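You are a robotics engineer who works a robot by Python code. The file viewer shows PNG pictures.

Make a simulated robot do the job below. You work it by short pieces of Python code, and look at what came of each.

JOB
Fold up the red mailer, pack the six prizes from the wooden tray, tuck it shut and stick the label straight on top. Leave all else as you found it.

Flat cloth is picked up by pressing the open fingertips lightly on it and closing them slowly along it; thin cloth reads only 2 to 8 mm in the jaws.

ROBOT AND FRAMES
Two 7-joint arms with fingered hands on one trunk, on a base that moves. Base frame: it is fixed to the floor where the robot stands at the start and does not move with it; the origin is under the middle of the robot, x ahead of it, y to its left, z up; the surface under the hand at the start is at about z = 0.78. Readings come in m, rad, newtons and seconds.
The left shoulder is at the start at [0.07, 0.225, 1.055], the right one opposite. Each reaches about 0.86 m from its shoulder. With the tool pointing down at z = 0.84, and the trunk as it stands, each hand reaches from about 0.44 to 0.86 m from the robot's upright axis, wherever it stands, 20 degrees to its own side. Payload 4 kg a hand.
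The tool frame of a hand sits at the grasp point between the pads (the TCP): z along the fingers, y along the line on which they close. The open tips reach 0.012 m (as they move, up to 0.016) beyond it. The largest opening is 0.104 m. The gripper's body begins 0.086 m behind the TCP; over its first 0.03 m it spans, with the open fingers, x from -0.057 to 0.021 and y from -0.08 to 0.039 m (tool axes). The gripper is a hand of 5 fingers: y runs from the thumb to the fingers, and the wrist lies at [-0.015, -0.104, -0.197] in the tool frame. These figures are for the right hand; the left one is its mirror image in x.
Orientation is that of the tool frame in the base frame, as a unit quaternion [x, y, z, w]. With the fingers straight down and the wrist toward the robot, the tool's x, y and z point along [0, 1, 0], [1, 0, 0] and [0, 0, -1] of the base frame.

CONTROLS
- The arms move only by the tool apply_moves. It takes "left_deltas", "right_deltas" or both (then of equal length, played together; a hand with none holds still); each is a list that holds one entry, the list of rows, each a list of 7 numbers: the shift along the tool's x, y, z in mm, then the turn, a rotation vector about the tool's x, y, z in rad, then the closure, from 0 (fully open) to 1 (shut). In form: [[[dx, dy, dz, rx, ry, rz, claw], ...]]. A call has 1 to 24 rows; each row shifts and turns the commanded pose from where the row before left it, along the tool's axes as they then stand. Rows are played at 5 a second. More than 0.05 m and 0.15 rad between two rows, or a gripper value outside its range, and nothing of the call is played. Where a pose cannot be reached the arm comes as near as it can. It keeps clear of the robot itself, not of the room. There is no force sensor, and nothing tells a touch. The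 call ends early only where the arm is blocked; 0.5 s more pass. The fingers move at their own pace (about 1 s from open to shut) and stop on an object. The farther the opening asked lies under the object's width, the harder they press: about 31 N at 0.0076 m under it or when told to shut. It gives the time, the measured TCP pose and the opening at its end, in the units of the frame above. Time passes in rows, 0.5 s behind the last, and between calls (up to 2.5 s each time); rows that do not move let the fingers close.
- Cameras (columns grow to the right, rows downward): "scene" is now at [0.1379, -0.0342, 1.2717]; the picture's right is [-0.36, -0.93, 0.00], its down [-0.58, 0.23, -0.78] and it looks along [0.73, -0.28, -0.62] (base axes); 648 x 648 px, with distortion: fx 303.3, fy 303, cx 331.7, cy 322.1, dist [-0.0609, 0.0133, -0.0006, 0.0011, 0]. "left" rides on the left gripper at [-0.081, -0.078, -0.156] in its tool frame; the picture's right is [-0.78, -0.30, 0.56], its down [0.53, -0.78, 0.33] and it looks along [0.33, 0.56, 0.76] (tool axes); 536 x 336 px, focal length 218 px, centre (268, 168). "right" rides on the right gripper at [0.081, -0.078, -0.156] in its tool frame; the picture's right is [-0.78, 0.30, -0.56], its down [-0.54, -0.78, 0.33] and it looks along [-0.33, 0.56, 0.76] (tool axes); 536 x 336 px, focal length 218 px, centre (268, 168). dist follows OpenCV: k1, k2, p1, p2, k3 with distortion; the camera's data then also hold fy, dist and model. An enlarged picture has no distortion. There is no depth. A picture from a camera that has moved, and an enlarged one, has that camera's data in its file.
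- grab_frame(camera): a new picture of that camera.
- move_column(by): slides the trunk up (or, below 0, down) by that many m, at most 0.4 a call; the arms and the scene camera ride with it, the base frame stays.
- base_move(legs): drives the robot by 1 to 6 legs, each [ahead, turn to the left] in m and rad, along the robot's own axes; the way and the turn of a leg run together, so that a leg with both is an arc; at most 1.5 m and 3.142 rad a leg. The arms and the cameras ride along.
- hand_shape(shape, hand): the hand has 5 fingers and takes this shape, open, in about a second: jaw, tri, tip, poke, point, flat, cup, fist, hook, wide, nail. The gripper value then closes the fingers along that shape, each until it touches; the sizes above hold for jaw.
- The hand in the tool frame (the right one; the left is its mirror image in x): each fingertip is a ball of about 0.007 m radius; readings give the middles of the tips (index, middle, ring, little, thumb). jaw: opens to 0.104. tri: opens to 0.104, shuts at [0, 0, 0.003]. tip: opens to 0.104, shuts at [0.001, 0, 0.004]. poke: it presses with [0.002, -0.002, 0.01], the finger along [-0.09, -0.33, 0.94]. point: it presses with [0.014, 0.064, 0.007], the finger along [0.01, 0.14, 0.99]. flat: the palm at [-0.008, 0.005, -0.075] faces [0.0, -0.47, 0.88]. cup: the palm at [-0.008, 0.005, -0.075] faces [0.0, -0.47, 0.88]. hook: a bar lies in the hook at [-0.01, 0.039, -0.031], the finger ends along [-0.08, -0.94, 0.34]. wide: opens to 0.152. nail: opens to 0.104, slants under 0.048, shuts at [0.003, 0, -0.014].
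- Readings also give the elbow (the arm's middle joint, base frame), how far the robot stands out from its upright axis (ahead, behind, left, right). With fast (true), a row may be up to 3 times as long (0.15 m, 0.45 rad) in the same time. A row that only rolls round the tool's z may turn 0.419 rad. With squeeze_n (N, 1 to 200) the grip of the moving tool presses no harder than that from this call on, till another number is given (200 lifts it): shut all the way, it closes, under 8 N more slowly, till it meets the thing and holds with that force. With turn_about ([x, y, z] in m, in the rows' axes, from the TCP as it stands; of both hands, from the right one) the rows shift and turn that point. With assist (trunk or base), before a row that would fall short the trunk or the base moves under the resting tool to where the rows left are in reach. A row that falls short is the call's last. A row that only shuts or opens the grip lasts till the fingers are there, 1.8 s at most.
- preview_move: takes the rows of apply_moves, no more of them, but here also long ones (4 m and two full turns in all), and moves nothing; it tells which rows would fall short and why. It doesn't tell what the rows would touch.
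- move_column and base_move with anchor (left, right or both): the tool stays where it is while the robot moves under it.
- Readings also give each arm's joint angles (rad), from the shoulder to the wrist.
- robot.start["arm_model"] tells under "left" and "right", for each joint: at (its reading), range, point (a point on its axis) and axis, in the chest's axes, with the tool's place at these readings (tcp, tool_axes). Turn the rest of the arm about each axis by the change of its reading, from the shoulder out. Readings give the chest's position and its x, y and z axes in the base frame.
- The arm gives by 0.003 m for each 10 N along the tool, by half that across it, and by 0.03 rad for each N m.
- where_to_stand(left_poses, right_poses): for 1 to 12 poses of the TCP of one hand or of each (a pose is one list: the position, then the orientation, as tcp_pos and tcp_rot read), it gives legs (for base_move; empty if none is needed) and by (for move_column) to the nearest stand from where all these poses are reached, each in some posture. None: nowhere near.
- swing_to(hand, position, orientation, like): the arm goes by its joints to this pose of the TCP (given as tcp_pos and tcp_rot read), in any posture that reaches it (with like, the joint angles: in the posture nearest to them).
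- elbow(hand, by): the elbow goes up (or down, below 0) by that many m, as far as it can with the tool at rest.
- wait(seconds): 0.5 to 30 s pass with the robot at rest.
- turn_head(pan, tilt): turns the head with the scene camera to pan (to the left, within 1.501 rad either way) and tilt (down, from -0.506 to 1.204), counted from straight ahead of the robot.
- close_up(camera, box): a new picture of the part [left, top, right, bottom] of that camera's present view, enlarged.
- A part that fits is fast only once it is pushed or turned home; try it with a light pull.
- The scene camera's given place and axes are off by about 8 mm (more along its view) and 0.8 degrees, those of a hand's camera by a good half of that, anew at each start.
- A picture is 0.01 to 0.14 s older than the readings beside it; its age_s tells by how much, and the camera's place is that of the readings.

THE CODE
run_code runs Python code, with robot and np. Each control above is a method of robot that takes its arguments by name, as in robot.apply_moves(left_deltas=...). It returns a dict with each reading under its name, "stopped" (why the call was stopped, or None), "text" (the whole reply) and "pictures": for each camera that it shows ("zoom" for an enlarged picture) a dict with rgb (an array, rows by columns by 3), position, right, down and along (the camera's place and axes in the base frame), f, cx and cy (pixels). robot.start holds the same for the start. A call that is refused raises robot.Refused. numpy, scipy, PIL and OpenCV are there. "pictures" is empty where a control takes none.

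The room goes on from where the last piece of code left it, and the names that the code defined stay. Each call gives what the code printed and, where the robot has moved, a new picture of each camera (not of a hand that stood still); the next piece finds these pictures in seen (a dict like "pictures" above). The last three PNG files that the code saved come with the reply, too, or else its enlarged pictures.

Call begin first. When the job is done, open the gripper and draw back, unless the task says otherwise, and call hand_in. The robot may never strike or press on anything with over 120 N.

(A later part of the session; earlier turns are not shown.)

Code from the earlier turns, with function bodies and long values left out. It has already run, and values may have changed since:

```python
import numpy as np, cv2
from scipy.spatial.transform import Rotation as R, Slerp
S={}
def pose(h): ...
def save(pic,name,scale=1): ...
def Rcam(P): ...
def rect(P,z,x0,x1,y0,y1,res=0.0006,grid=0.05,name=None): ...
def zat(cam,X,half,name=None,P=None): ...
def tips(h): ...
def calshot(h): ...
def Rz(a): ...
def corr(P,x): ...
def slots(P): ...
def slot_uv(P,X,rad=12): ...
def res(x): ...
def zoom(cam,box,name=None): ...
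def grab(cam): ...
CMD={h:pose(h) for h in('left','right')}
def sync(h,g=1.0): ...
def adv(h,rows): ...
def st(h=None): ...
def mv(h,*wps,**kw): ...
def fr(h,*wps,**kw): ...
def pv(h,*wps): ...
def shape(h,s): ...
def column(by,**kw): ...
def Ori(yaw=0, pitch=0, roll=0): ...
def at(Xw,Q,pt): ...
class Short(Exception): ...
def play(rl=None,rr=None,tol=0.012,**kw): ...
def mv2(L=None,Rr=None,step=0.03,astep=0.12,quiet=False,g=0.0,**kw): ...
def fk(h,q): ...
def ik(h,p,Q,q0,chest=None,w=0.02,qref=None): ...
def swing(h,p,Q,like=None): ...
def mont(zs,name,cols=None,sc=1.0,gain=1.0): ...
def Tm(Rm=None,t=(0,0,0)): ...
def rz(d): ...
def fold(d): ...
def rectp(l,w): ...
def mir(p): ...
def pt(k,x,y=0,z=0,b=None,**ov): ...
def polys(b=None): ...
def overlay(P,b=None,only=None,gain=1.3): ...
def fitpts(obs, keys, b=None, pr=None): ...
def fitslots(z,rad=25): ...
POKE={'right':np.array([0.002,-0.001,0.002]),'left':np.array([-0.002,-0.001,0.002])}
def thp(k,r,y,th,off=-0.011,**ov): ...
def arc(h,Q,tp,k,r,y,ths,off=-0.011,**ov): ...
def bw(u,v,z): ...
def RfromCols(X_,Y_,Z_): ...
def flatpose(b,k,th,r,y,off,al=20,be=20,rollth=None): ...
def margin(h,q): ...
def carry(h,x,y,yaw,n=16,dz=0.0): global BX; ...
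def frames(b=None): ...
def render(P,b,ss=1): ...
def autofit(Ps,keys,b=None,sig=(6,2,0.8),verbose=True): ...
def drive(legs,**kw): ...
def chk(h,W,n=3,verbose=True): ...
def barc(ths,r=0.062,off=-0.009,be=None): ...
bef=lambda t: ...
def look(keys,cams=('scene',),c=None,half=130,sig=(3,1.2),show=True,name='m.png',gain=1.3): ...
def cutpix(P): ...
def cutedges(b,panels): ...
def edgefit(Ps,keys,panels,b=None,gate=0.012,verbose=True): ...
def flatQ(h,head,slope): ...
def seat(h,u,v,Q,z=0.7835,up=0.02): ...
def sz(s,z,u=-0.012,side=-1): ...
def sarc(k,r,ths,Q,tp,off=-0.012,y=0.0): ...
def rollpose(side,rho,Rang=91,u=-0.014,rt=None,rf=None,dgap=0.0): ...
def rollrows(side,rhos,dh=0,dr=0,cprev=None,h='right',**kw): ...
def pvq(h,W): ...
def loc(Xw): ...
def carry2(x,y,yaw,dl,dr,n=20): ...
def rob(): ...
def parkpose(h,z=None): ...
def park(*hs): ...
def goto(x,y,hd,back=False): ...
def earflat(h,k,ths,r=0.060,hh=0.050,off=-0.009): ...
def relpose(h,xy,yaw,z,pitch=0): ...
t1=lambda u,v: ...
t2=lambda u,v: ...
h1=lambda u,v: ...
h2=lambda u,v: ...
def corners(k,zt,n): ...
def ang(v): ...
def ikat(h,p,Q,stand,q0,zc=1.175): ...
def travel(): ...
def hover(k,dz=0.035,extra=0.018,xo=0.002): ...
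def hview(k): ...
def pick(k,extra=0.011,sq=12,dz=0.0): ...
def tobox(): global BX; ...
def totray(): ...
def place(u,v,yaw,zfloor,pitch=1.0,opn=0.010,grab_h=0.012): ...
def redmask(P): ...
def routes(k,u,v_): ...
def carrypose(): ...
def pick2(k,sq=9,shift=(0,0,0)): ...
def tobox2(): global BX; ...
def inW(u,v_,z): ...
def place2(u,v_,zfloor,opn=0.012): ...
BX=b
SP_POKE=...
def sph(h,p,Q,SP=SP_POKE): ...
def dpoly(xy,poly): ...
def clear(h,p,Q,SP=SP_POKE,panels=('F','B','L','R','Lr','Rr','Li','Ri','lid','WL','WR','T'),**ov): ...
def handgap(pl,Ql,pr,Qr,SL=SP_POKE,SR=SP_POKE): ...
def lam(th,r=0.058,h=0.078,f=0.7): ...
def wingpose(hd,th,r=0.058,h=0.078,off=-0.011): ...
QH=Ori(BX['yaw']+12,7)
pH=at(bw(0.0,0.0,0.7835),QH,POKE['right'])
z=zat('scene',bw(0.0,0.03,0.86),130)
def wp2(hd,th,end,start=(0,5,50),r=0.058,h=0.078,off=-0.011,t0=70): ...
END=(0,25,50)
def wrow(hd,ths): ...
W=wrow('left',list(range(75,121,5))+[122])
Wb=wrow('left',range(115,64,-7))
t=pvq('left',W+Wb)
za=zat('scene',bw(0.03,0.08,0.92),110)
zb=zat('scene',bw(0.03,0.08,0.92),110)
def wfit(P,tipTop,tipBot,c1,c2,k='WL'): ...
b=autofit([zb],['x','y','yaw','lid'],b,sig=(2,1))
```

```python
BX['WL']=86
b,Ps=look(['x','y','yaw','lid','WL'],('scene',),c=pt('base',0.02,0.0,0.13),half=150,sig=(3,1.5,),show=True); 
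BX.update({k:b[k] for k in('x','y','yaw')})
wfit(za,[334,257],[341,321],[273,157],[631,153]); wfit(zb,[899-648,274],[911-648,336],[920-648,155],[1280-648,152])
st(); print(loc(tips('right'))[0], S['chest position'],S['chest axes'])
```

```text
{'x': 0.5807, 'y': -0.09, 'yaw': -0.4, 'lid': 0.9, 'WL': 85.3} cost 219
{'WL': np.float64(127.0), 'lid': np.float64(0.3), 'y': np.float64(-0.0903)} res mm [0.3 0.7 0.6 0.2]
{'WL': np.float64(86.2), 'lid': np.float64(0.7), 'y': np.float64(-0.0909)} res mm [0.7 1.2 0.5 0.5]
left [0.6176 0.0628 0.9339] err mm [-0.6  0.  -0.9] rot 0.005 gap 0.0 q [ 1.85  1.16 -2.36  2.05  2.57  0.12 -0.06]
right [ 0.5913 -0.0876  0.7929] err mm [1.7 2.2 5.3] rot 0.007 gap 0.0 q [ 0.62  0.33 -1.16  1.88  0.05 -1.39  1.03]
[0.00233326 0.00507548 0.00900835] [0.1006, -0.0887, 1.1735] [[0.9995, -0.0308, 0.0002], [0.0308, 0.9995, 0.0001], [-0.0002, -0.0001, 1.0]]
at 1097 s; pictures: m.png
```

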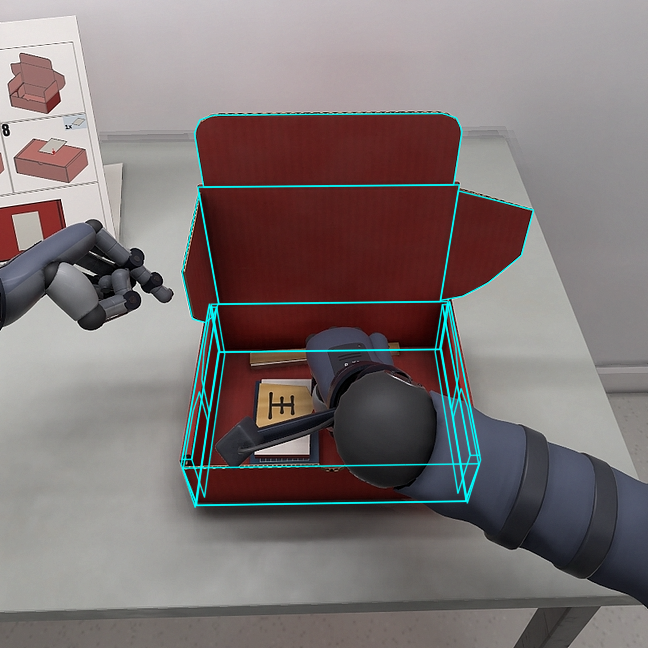

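```python
W=wrow('left',list(range(72,131,8))+[132]); Wb=wrow('left',range(124,74,-8))
t=pvq('left',W+Wb); print(t); assert 'every' in t
mv('left',*W,(None,None,None,2)); print(loc(tips('left'))[0].round(4))
za=zat('scene',bw(0.03,0.08,0.92),110)
mv('left',*Wb,(None,None,None,2))
b,Ps=look(['x','y','yaw','lid','WL'],('scene',),c=pt('base',0.02,0.0,0.13),half=150,sig=(2,1.0,),show=False)
zb=zat('scene',bw(0.03,0.08,0.92),110); mont([za,overlay(zb,b,gain=1.0)],'m.png',gain=1.5)
```

```text
every row is in reach
left [ 0.6166 -0.0021  0.9449] err mm [-0.8  1.   1.3] rot 0.007 gap 0.0 q [ 1.54  1.04 -2.16  2.13  2.35  0.57 -0.17]
[0.0334 0.0852 0.1628]
left [0.6064 0.0527 0.937 ] err mm [-0.9  0.4 -1.1] rot 0.006 gap 0.0 q [ 1.8   1.18 -2.33  2.11  2.67  0.22 -0.21]
{'x': 0.5828, 'y': -0.0904, 'yaw': -1.1, 'lid': 0.7, 'WL': 91.6} cost 317
at 1102 s; pictures: scene, left, m.png
```

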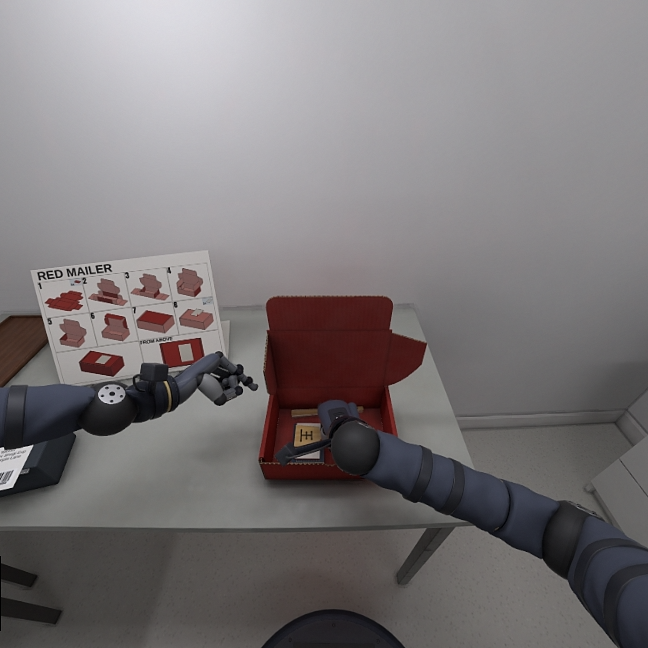

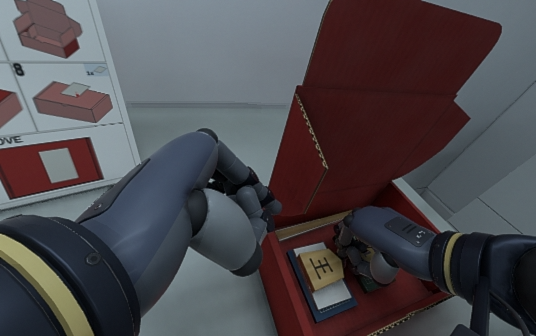

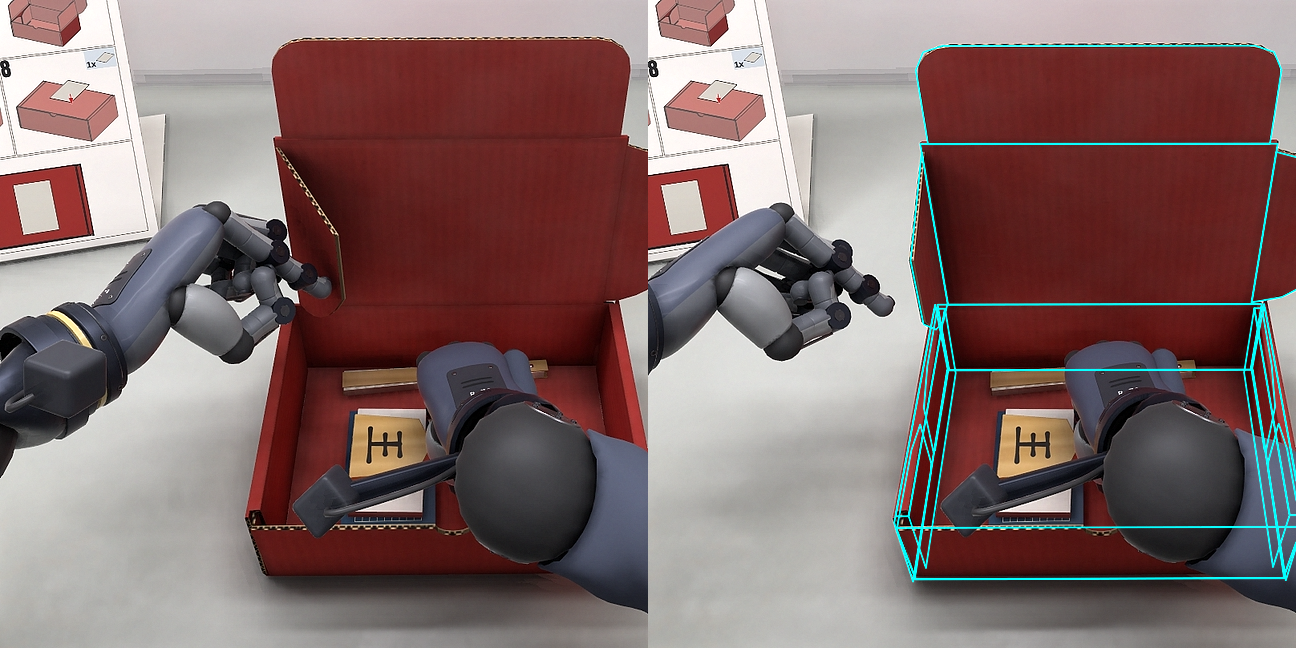

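```python
BX.update({k:b[k] for k in('x','y','yaw','WL')})
mv('right',(pH+[0,0,0.015],QH),step=0.005,quiet=True); fr('right',(pH+[0,0,0.05],QH),(pH+[-0.02,0,0.14],QH),quiet=True)
def wingpose(hd,th,r=0.058,h=0.078,off=-0.011):
    if th>=70: return wp2(hd,th,END)
    k,sg=('WL',1) if hd=='left' else ('WR',-1)
    yaw=np.interp(th,[0,50,70],[-20,-10,0]); Q=Ori(BX['yaw']+sg*yaw,5,-sg*50); ov={k:th,'lid':lam(th,r,h)}
    return at(pt(k,r,-sg*h,off,**ov),Q,POKE[hd]),Q,ov
p0,Q0,_=wingpose('right',0)
pre=[(bw(-0.04,-0.15,0.95),Ori(25,8,10)),(bw(0.0,-0.26,0.97),Ori(25,5,30)),(p0+[0.012,-0.06,0.02],Q0)]
t=pvq('right',pre+[(p0+[0.012,0,0],Q0)]+[wingpose('right',th)[:2] for th in range(0,136,15)]); print(t); assert 'every' in t
fr('right',*pre)
b,Ps=look(['x','y','yaw','lid','WL'],('scene',),c=pt('base',0.02,0.0,0.13),half=150,sig=(2,1.0,),show=True)
BX.update({k:b[k] for k in('x','y','yaw','WL')})
QHL=Ori(BX['yaw']-10,7); pHL=at(bw(0.005,0.0,0.7835),QHL,POKE['left'])
print(clear('left',pHL+[0,0,0.007],QHL,lid=25),clear('left',pHL+[-0.03,0,0.12],QHL))
preL=[(bw(-0.03,0.19,0.95),Ori(-10,8,-40)),(bw(-0.08,0.10,0.94),Ori(-20,8,-10)),(pHL+[-0.03,0,0.12],QHL),(pHL+[0,0,0.05],QHL)]
print(pvq('left',preL+[(pHL,QHL)]))
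def pathclear(h,W,SP=SP_POKE,n=6,**ov):
    p,Q=CMD[h]; best=(1,)
    for w in W:
        rv=(Q.inv()*w[1]).as_rotvec()
        for s in np.linspace(0,1,n):
            c=clear(h,p+(np.array(w[0])-p)*s,Q*R.from_rotvec(rv*s),SP,**ov)
            if c[0]<best[0]: best=c
        p,Q=np.array(w[0]),w[1]
    return best
print(pathclear('left',preL))
```

```text
every row is in reach
right [ 0.6923 -0.3269  0.9636] err mm [2.5 0.7 1.9] rot 0.008 gap 0.0 q [ 0.72  0.74 -0.43  1.35  1.77 -1.2   0.01]
{'x': 0.5827, 'y': -0.0914, 'yaw': -0.8, 'lid': 0.7, 'WL': 91.0} cost 333
(np.float64(0.026), 'F', 12) (np.float64(0.0594), 'WL', 6)
left hand would fall short: row 1, 2, 3, 4, 5 (row 1: joint 3, 5 at its end (1 is at the shoulder); short by 0.032 m and 0.105 rad; another 
(np.float64(0.0308), 'WL', 0)
at 1108 s; pictures: scene, right, m.png
```

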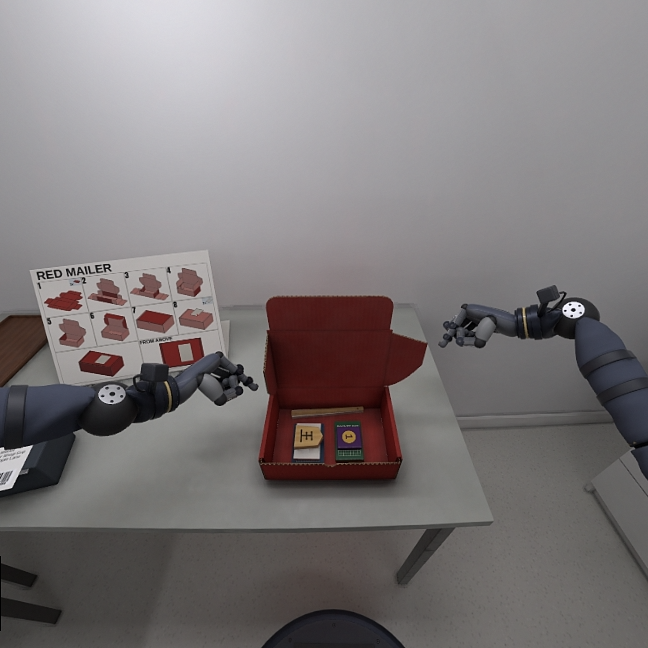

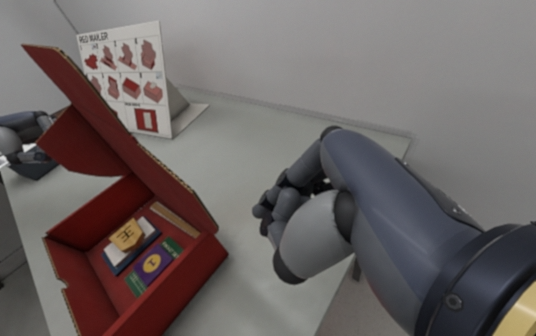

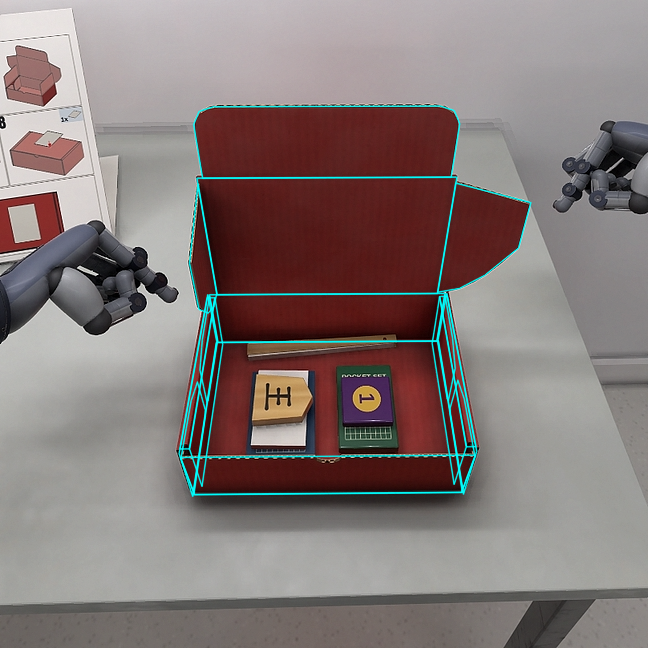

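```python
for first in ([(bw(0.03,0.19,0.95),Ori(-25,5,-45)),(bw(0.0,0.21,0.95),Ori(-30,5,-15))],[(bw(0.04,0.20,0.95),Ori(-30,5,-50)),(bw(0.0,0.22,0.95),Ori(-35,5,-10))]):
    preL=first+[(bw(-0.08,0.10,0.94),Ori(-25,8,-5)),(pHL+[-0.03,0,0.12],QHL),(pHL+[0,0,0.05],QHL)]
    t=pvq('left',preL+[(pHL,QHL)]); print(t,pathclear('left',preL))
    if 'every' in t: break
assert 'every' in t
fr('left',*preL)
z=zat('scene',bw(0.0,-0.03,0.86),130); save(np.clip(np.array(z['rgb'])*1.4,0,255),'m.png')
```

```text
left hand would fall short: row 3 (row 3: joint 4 at its end (1 is at the shoulder); short by 0.008 m and 0.017 rad; another posture of the  (np.float64(0.0308), 'WL', 0)
left hand would fall short: row 3 (row 3: joint 4 at its end (1 is at the shoulder); short by 0.007 m and 0.017 rad; another posture of the  (np.float64(0.0308), 'WL', 0)
Traceback (most recent call last):
  File "code169", line 5, in <module>
    assert 'every' in t
           ^^^^^^^^^^^^
AssertionError
at 1108 s; pictures: scene
```

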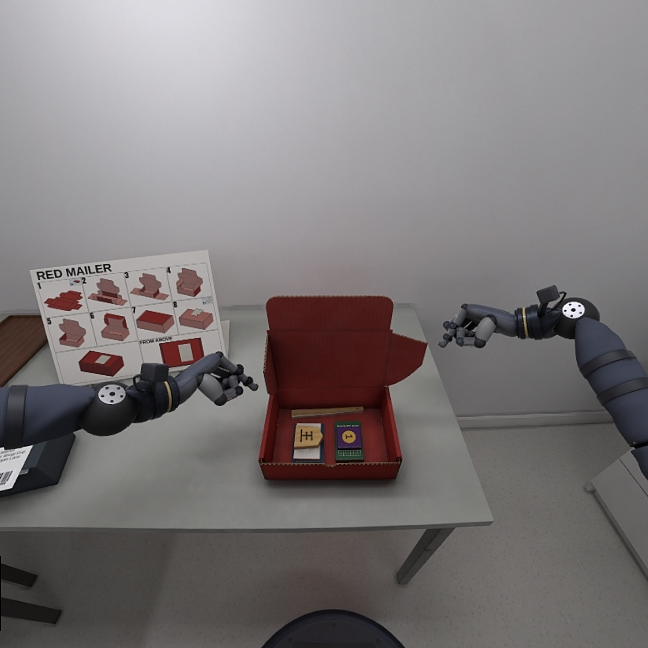

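```python
preL=[(bw(0.03,0.19,0.95),Ori(-25,5,-45)),(bw(0.0,0.21,0.94),Ori(-30,5,-15)),(bw(-0.052,0.10,0.92),Ori(-25,5,-5)),(pHL+[-0.03,0,0.12],QHL),(pHL+[0,0,0.05],QHL)]
t=pvq('left',preL+[(pHL,QHL)]); c=pathclear('left',preL); print(t,c)
assert 'every' in t and c[0]>0.012
fr('left',*preL)
z=zat('scene',bw(0.0,-0.03,0.86),130); save(np.clip(np.array(z['rgb'])*1.4,0,255),'m.png')
```

```text
every row is in reach (np.float64(0.0152), 'WL', 4)
left [ 0.587  -0.0903  0.8348] err mm [-1.8 -0.7 -0.8] rot 0.006 gap 0.0 q [ 1.46  0.4  -1.99  2.01  0.45 -1.28  1.8 ]
at 1113 s; pictures: scene, left, m.png
```

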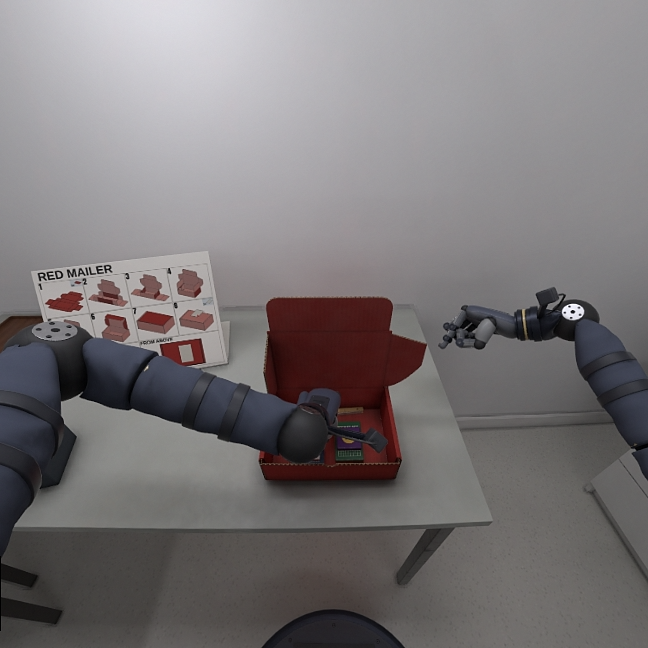

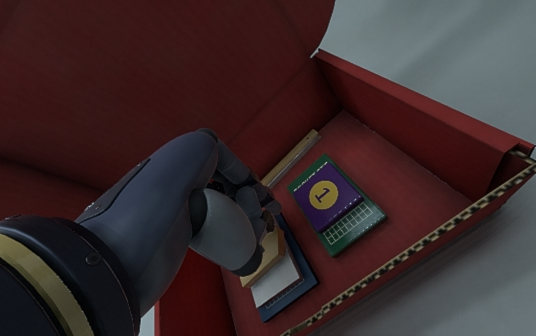

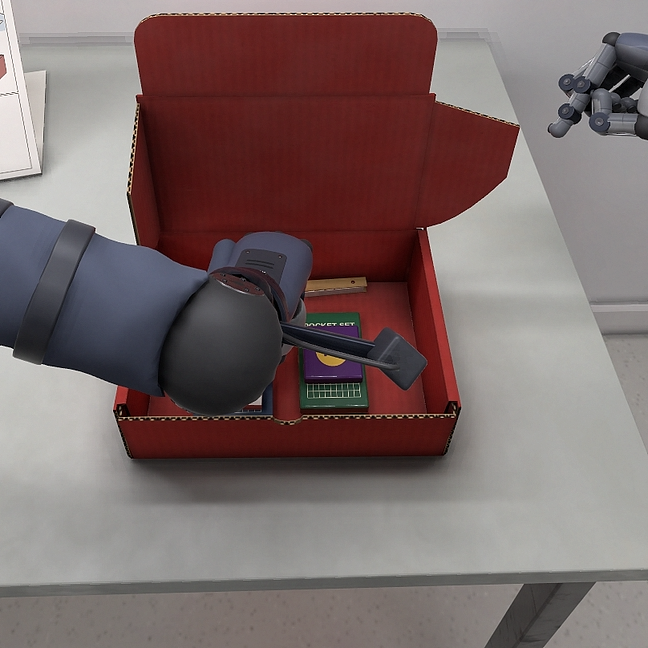

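```python
mv('left',(pHL+[0,0,0.012],QHL),step=0.01,quiet=True)
mv('left',(pHL+[0,0,0.001],QHL),(None,None,None,2),step=0.004); print(loc(tips('left'))[0].round(4))
b,Ps=look(['x','y','yaw'],('scene',),c=pt('base',0.02,0.0,0.13),half=150,sig=(2,1.0,),show=False); BX.update({k:b[k] for k in('x','y','yaw')})
p0,Q0,_=wingpose('right',0)
fr('right',(p0+[0.012,0,0],Q0),quiet=True)
mv('right',*[wingpose('right',th)[:2]+(None,1) for th in range(0,41,5)])
za=zat('scene',bw(0.03,-0.02,0.92),130)
mv('right',*[wingpose('right',th)[:2]+(None,1) for th in range(45,91,5)])
b=dict(BX); b['WR']=90; P=zat('scene',pt('base',0.02,0,0.13),150); b=autofit([P],['x','y','yaw','lid','WR'],b,sig=(2,1))
mont([za,overlay(P,b,gain=1.0)],'m.png',gain=1.5)
```

```text
left [ 0.5926 -0.0903  0.7931] err mm [ 3.8 -0.7  6.5] rot 0.01 gap 0.0 q [ 1.39  0.38 -2.03  1.93  0.36 -1.24  1.84]
[ 0.0077 -0.002   0.0078]
{'x': 0.5804, 'y': -0.0923, 'yaw': -0.1} cost 117
right [ 0.6156 -0.2621  0.93  ] err mm [-0.5 -0.7 -1.2] rot 0.003 gap 0.0 q [ 0.39  0.86 -0.42  1.85  1.56 -0.85  0.36]
right [ 0.61   -0.2224  0.9409] err mm [ 1.3 -1.2 -2.7] rot 0.004 gap 0.0 q [ 0.26  0.81 -0.42  2.09  0.99 -0.69  0.84]
{'x': 0.5762, 'y': -0.0928, 'yaw': -1.8, 'lid': -0.1, 'WR': 87.1} cost 111
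at 1122 s; pictures: scene, right, left, m.png
```

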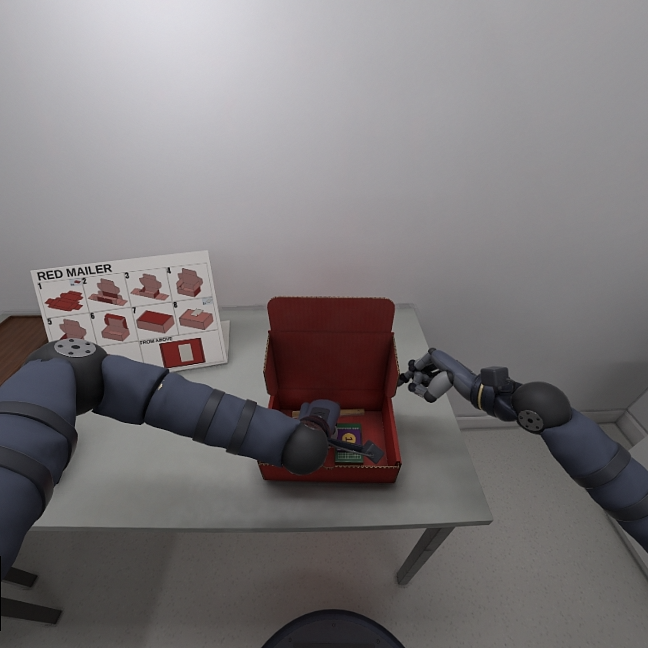

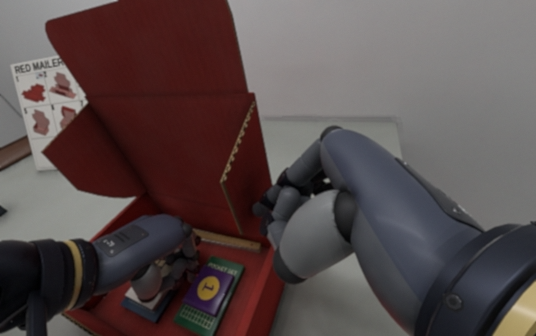

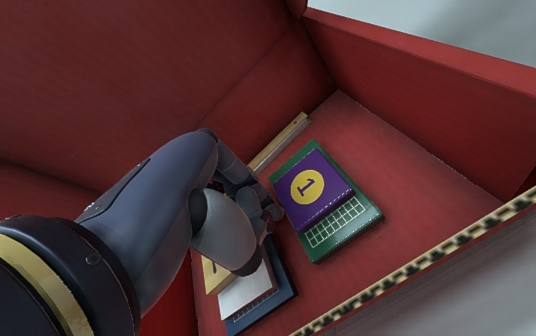

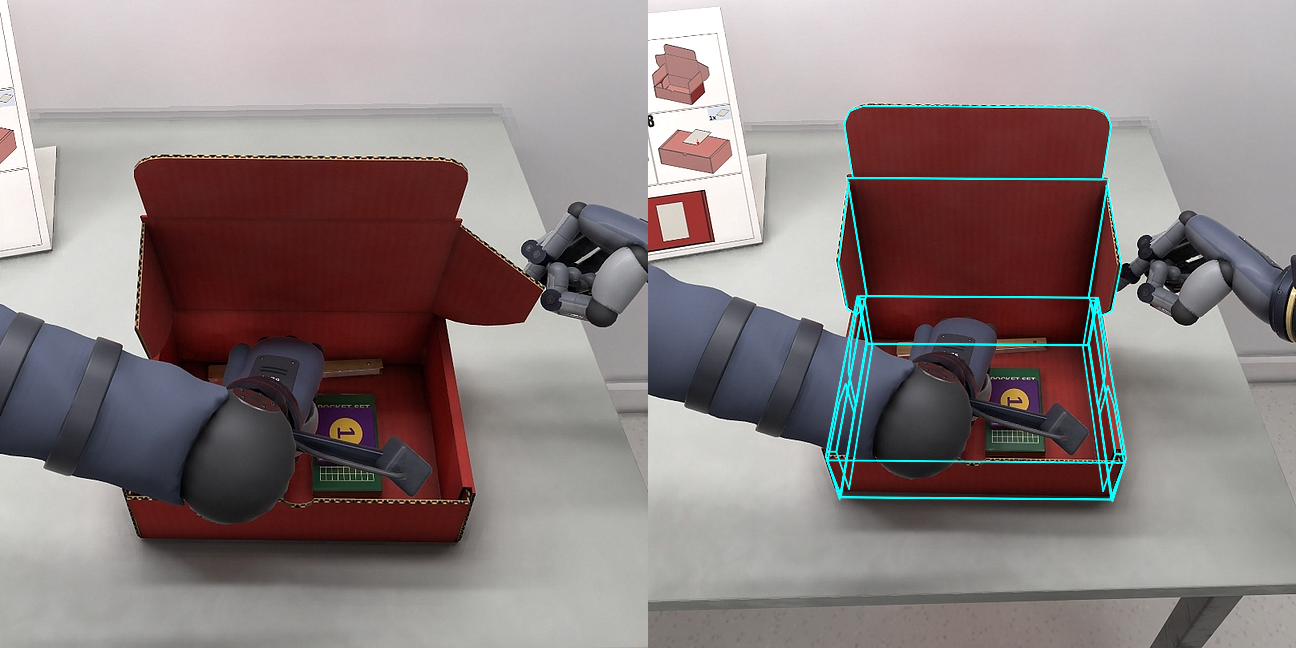

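```python
BX.update({k:b[k] for k in('x','y','yaw')})
W=wrow('right',list(range(95,131,6))+[131]); Wb=wrow('right',range(124,74,-8))
t=pvq('right',W+Wb); print(t); assert 'every' in t
mv('right',*W,(None,None,None,2)); print(loc(tips('right'))[0].round(4))
za=zat('scene',bw(0.03,-0.06,0.92),110)
mv('right',*Wb,(None,None,None,2))
BX['WR']=90
b,Ps=look(['x','y','yaw','lid','WR','WL'],('scene',),c=pt('base',0.02,0.0,0.13),half=150,sig=(2,1.0,),show=False)
zb=zat('scene',bw(0.03,-0.06,0.92),110); mont([za,overlay(zb,b,gain=1.0)],'m.png',gain=1.5)
```

```text
every row is in reach
right [ 0.609  -0.1822  0.9425] err mm [-0.  -0.3 -1.1] rot 0.005 gap 0.0 q [ 0.17  0.66 -0.44  2.13  0.66 -0.55  0.84]
[ 0.0333 -0.0843  0.1596]
right [ 0.5989 -0.2364  0.9377] err mm [ 1.5 -0.4 -0.4] rot 0.004 gap 0.0 q [ 0.24  0.86 -0.4   2.12  1.01 -0.72  0.92]
{'x': 0.5757, 'y': -0.0925, 'yaw': -1.8, 'lid': 0.5, 'WR': 88.6, 'WL': 91.3} cost 84
at 1126 s; pictures: scene, right, m.png
```

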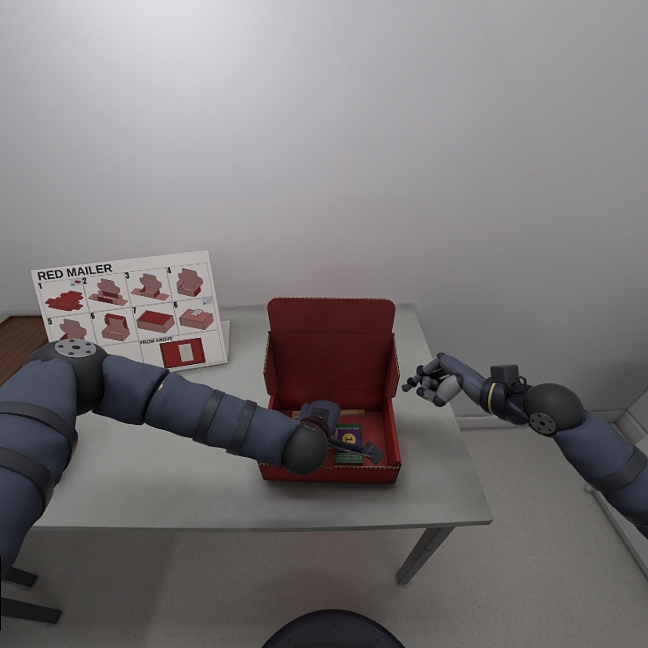

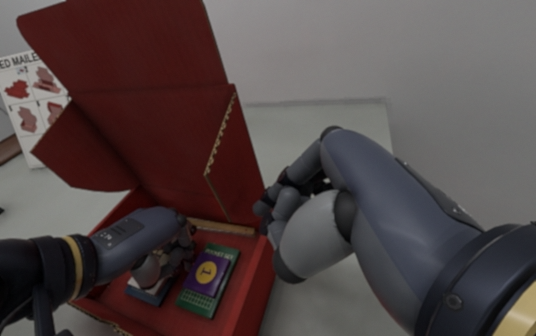

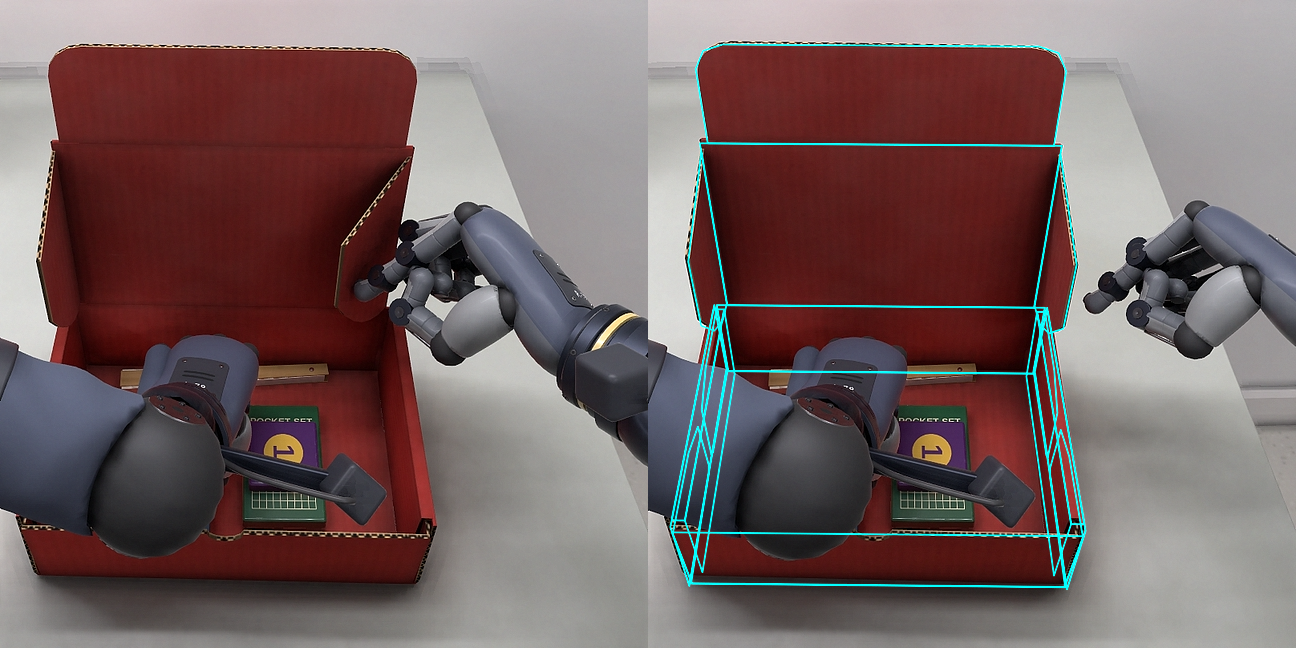

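```python
BX.update({k:b[k] for k in('x','y','yaw')})
W=wrow('right',list(range(84,131,8))+[130,134]); Wb=wrow('right',range(126,74,-8))
t=pvq('right',W+Wb); print(t); assert 'every' in t
mv('right',*W,(None,None,None,2)); mv('right',*Wb,(None,None,None,2))
mv('left',(pHL+[0,0,0.015],QHL),step=0.005,quiet=True)
W=[(pHL+[0,0,0.05],QHL),(pHL+[-0.03,0,0.12],QHL),(bw(-0.052,0.10,0.92),Ori(-25,5,-5)),(bw(0.0,0.22,0.92),Ori(-30,5,-15))]
t=pvq('left',W); print(t,pathclear('left',W)); assert 'every' in t
fr('left',*W)
b,Ps=look(['x','y','yaw','lid','WR','WL'],('scene',),c=pt('base',0.02,0.0,0.13),half=150,sig=(2,1.0,),show=True)
```

```text
every row is in reach
right [ 0.6107 -0.1796  0.9418] err mm [ 0.6 -0.5 -1.8] rot 0.004 gap 0.0 q [ 0.17  0.65 -0.44  2.13  0.65 -0.55  0.84]
right [ 0.5974 -0.2325  0.9382] err mm [ 0.4  1.4 -0.6] rot 0.005 gap 0.0 q [ 0.23  0.86 -0.39  2.13  0.99 -0.72  0.93]
every row is in reach (np.float64(0.0135), 'WL', 6)
left [0.5828 0.1248 0.9223] err mm [ 0.2 -2.6  2.3] rot 0.003 gap 0.0 q [ 1.88  1.29 -2.18  2.09  1.5  -0.48  0.36]
{'x': 0.5767, 'y': -0.0916, 'yaw': -2.6, 'lid': 0.7, 'WR': 93.9, 'WL': 90.5} cost 311
at 1136 s; pictures: scene, right, left, m.png
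```

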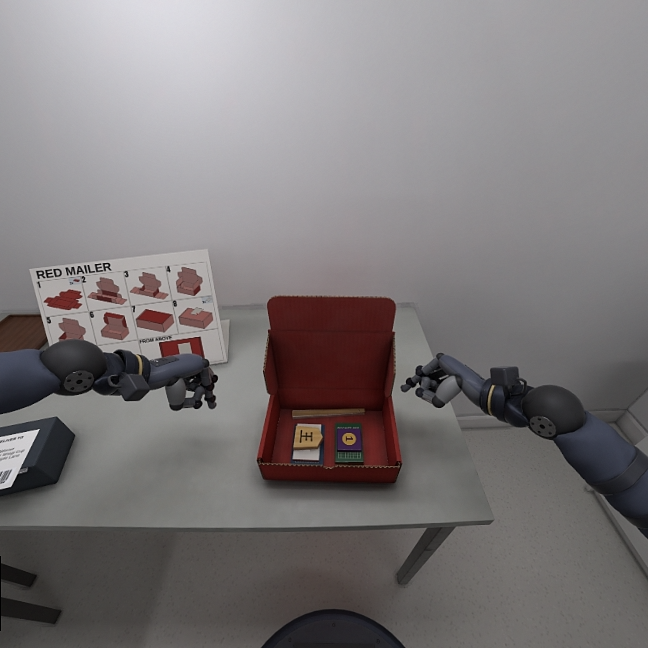

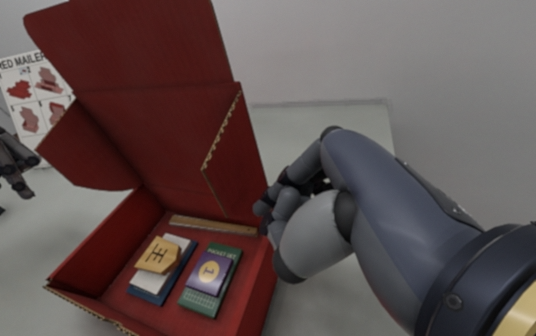

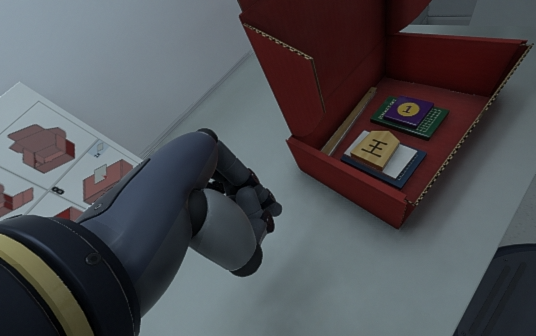

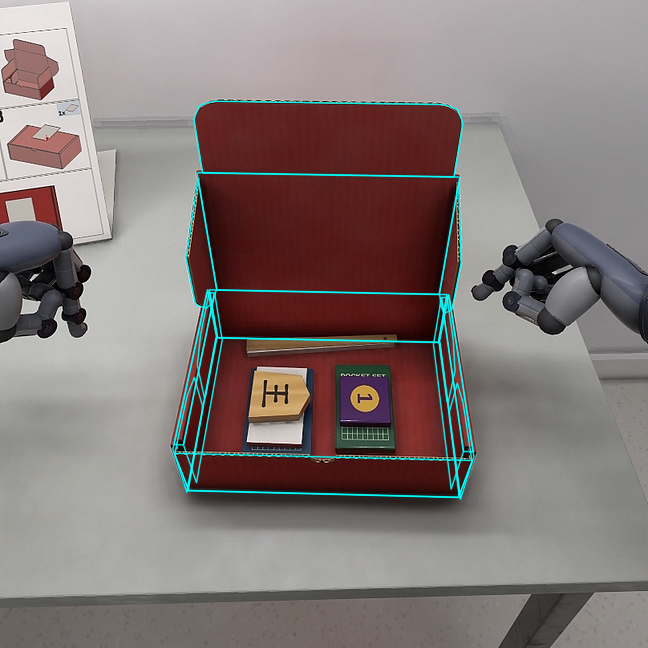

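```python
BX.update({k:b[k] for k in('x','y','yaw','WL','WR')})
res=[]
qL=np.array(S['left_joints']) if 'left_joints' in S else None
print([k for k in S if 'left' in k])
def qnow(h):
    for k in S:
        if k.startswith(h) and 'joint' in k and 'allow' not in k: return np.array(S[k])
for vb in (0.0,0.03,0.06,0.08):
  for yaw in (-30,-45,-60,-75,-90):
    for pit in (-20,0,20,40):
      for rol in (-20,-40,-60):
        Q=Ori(BX['yaw']+yaw,pit,rol); p=at(bw(0.0945,vb,0.848),Q,POKE['left'])
        c=min(clear('left',p,Q,SP_POKE[1:],lid=l)[0] for l in (0,40))
        if c>0.007:
            X,r=sph('left',p,Q); low=(X[:,2]-r).min()
            q,e,ea,pts=ik('left',p,Q,qnow('left'))
            if e<0.002 and ea<0.02 and low>0.80: res.append((vb,yaw,pit,rol,c,round(margin('left',q),2),np.round(q,2).tolist()))
for r_ in res: print(r_)
```

```text
['left_tcp_pos', 'left_tcp_rot', 'left_finger_gap', 'left_shape', 'left_fingertips', 'left_joint angles', 'left_elbow', 'trunk travel left (down, up)', "left joints allow a turn about the tool's z of", 'left hand out of reach, approached as far as the arm can']
(0.0, -45, -20, -60, np.float64(0.0108), 0.46, [1.22, 0.25, -1.54, 0.66, 2.41, -1.25, -0.17])
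(0.03, -45, -20, -60, np.float64(0.0108), 0.44, [1.22, 0.31, -1.54, 0.67, 2.42, -1.29, -0.2])
(0.03, -75, 20, -40, np.float64(0.0154), 0.2, [1.18, 0.1, -1.33, 0.24, 2.43, -1.62, -1.24])
(0.06, -45, -20, -60, np.float64(0.0108), 0.43, [1.22, 0.35, -1.55, 0.66, 2.43, -1.33, -0.23])
(0.06, -75, 0, -40, np.float64(0.0097), 0.31, [1.27, 0.13, -1.49, 0.34, 2.31, -1.59, -0.98])
(0.06, -75, 20, -40, np.float64(0.0154), 0.18, [1.19, 0.13, -1.33, 0.22, 2.43, -1.67, -1.27])
(0.08, -45, -20, -60, np.float64(0.0139), 0.42, [1.22, 0.38, -1.55, 0.64, 2.44, -1.36, -0.26])
(0.08, -45, 0, -60, np.float64(0.0099), 0.31, [1.11, 0.47, -1.4, 0.75, 2.55, -1.26, -0.57])
(0.08, -60, 0, -40, np.float64(0.0093), 0.49, [1.25, 0.44, -1.53, 0.83, 2.38, -1.25, -0.72])
(0.08, -60, 20, -40, np.float64(0.0083), 0.34, [1.09, 0.5, -1.34, 0.85, 2.52, -1.23, -1.04])
(0.08, -60, 40, -40, np.float64(0.0072), 0.06, [1.37, 0.35, -2.5, 0.7, 0.78, 1.44, 1.34])
(0.08, -75, 0, -40, np.float64(0.0187), 0.31, [1.27, 0.17, -1.5, 0.34, 2.31, -1.61, -1.0])
(0.08, -75, 20, -20, np.float64(0.0071), 0.46, [1.16, 0.57, -1.41, 1.04, 2.4, -1.11, -1.2])
(0.08, -75, 20, -40, np.float64(0.0189), 0.15, [1.19, 0.15, -1.33, 0.19, 2.43, -1.71, -1.29])
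at 1136 s; pictures: none, as the robot has not moved
```

```python
QB=Ori(BX['yaw']-45,-20,-60); vb=0.03
def pB(gap=0.0): return at(pt('B',0.066,0,-0.003-0.0075-gap)+Rz(np.radians(BX['yaw'])).apply([0,vb,0]),QB,POKE['left'])
print(loc(pB()+QB.apply(POKE['left'])))
preB=[(bw(0.07,0.22,0.90),Ori(-40,-5,-40)),(pB(0.025)+[0,0.15,0.02],QB),(pB(0.02)+[0,0.02,0],QB),(pB(0.002),QB)]
print(pvq('left',preB),pathclear('left',preB))
q,e,ea,pts=ik('left',pB(),QB,qnow('left')); print(np.round(loc(np.array(pts)),3))
SP_JAW=np.array([(0.006,0.03,-0.025,0.01),(0.006,0.04,-0.05,0.012),(-0.012,0.04,-0.05,0.012),(-0.03,0.04,-0.05,0.012),(-0.047,0.03,-0.05,0.012),(0.008,0.015,-0.085,0.016),(0,-0.035,-0.03,0.011),(0,-0.045,-0.055,0.014),(0,-0.035,-0.085,0.022),(-0.02,0,-0.10,0.03),(-0.04,0,-0.10,0.02),(-0.02,-0.04,-0.13,0.04),(-0.015,-0.104,-0.197,0.045),(0.081,-0.078,-0.156,0.028)])
VT=0.025
def Tpinch(ph,r=0.055,back=0.0):
    l=np.interp(ph,[0,40,100],[0.7,3,5]); psi=ph+l+BX['B']-90; mis=np.interp(ph,[0,40,100],[-3,0,14])
    Q=Ori(BX['yaw'],psi-mis); return pt('T',r+back,VT,-0.0015,T=ph,lid=l),Q
p0,Q0=Tpinch(0)
preT=[(bw(0.0,-0.22,1.02),Ori(15,15,20)),(bw(0.0,-0.16,1.12),Ori(15,10,5)),(Tpinch(0,back=0.045)[0],Q0),(p0,Q0)]
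print(pvq('right',preT+[Tpinch(ph) for ph in range(10,101,10)]),pathclear('right',preT[:3],SP_JAW))
for ph in (0,50,95): print(ph,clear('right',*Tpinch(ph),SP_JAW,panels=('F','lid','WL','WR','Lr','Rr'),T=ph,lid=5),handgap(pB(),QB,*Tpinch(ph),SR=SP_JAW))
```

```text
[[0.0936514  0.03       0.06571601]]
left hand would fall short: row 2 (row 2: the arm is stretched; short by 0.005 m and 0.035 rad; another posture of the arm reaches the last  (np.float64(0.012), 'lid', 8)
[[-0.407  0.137  0.388]
 [-0.408  0.207  0.388]
 [-0.32   0.239  0.356]
 [-0.108  0.294  0.279]
 [-0.014  0.279  0.245]
 [ 0.173  0.206  0.181]
 [ 0.163  0.163  0.149]]
every row is in reach (np.float64(0.0302), 'WR', 0)
0 (np.float64(0.0745), 'lid', 6) 0.089
50 (np.float64(0.0723), 'lid', 0) 0.124
95 (np.float64(0.0703), 'F', 12) 0.137
at 1136 s; pictures: scene
```

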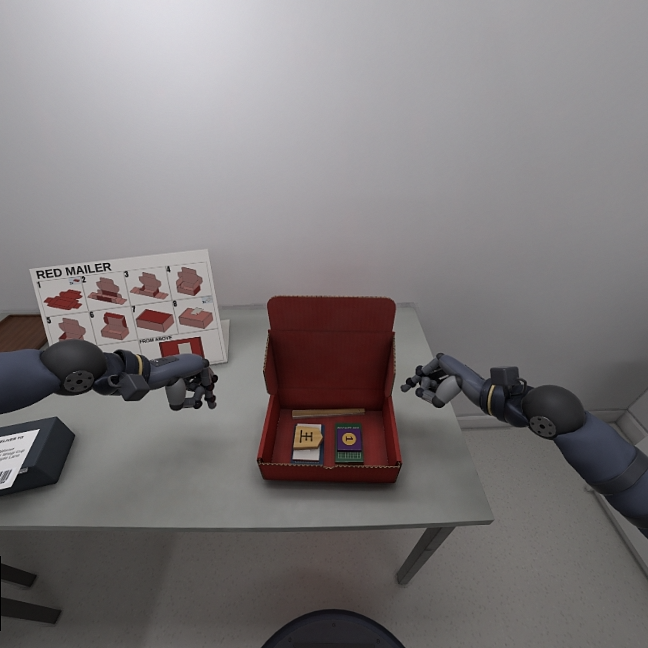

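```python
W=[(bw(-0.02,-0.24,0.96),Ori(10,10,35))]; t=pvq('right',W); assert 'every' in t,t
fr('right',*W,quiet=True)
drive([[0.05,0.0]])
b,Ps=look(['x','y','yaw','lid','WR','WL'],('scene',),c=pt('base',0.02,0.0,0.13),half=160,sig=(2,1.0,),show=False); BX.update({k:b[k] for k in('x','y','yaw','WL','WR')})
QB=Ori(BX['yaw']-45,-20,-60)
preB=[(bw(0.08,0.22,0.90),Ori(-40,-5,-40)),(pB(0.02)+[0,0.13,0.02],QB),(pB(0.015)+[0,0.02,0],QB),(pB(0.010),QB)]
t=pvq('left',preB); c=pathclear('left',preB); print(t,c); assert 'every' in t and c[0]>0.01
fr('left',*preB); print(loc(tips('left'))[0])
zl=zat('left',pose('left')[0],130); z=zat('scene',bw(0.03,0.08,0.92),150); mont([zl,z],'m.png',sc=1.6,gain=1.4)
```

```text
base [0.1523, -0.0943, -0.029] chest [0.1534, -0.0902, 1.1719]
{'x': 0.5799, 'y': -0.0914, 'yaw': -2.5, 'lid': 1.3, 'WR': 93.9, 'WL': 91.2} cost 287
every row is in reach (np.float64(0.02), 'lid', 8)
left [ 0.6869 -0.0628  0.8475] err mm [-0.3  1.9  0.1] rot 0.004 gap 0.0 q [ 1.21  0.46 -1.57  0.98  2.4  -1.15 -0.11]
[0.10281452 0.03179229 0.06585258]
at 1143 s; pictures: scene, right, left, m.png
```

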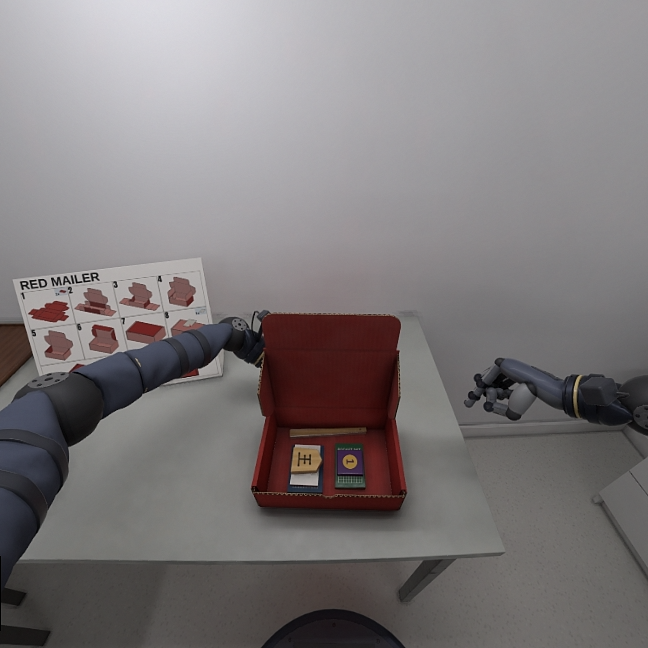

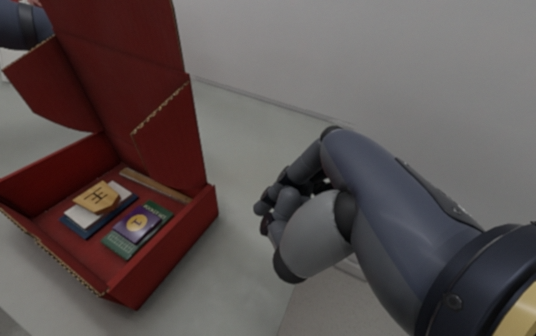

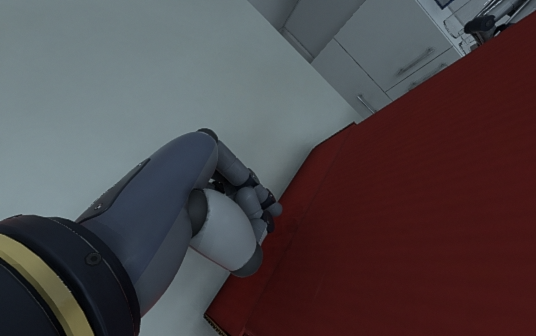

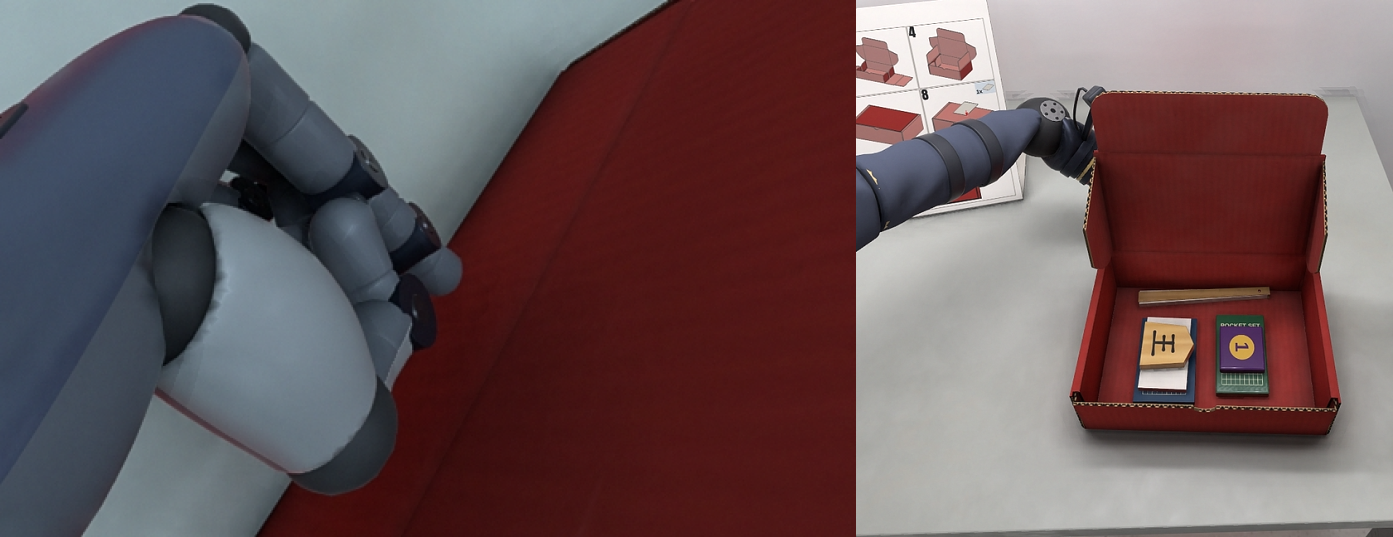

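```python
mv('left',(pB(0.001),QB),(None,None,None,2),step=0.003)
shape('right','jaw')
p0,Q0=Tpinch(0)
preT=[(bw(0.01,-0.24,1.04),Ori(15,15,20),0.62),(bw(0.03,-0.17,1.13),Ori(10,8,5)),(Tpinch(0,back=0.045)[0],Q0)]
t=pvq('right',preT+[(p0,Q0)]+[Tpinch(ph) for ph in range(10,101,10)]); c=pathclear('right',preT,SP_JAW); print(t,c)
assert 'every' in t and c[0]>0.01
fr('right',*preT)
b,Ps=look(['x','y','yaw','lid'],('scene',),c=pt('base',0.02,0.0,0.15),half=170,sig=(2,1.0,),show=False)
zr=zat('right',pt('T',0.07,VT),150); mont([overlay(Ps[0],b,gain=1.0),overlay(zr,b,gain=1.0)],'m.png',sc=1.6,gain=1.4)
```

```text
left [ 0.6792 -0.0647  0.8475] err mm [ 1.  -0.4 -0.2] rot 0.004 gap 0.0 q [ 1.2   0.49 -1.57  1.04  2.39 -1.12 -0.09]
right hand would fall short: row 11, 12, 13, 14 (row 11: the arm would meet the robot's body; short by 0.012 m and 0.157 rad; another postur (np.float64(0.0431), 'T', 0)
Traceback (most recent call last):
  File "code177", line 6, in <module>
    assert 'every' in t and c[0]>0.01
           ^^^^^^^^^^^^^^^^^^^^^^^^^^
AssertionError
at 1145 s; pictures: scene, right, left
```

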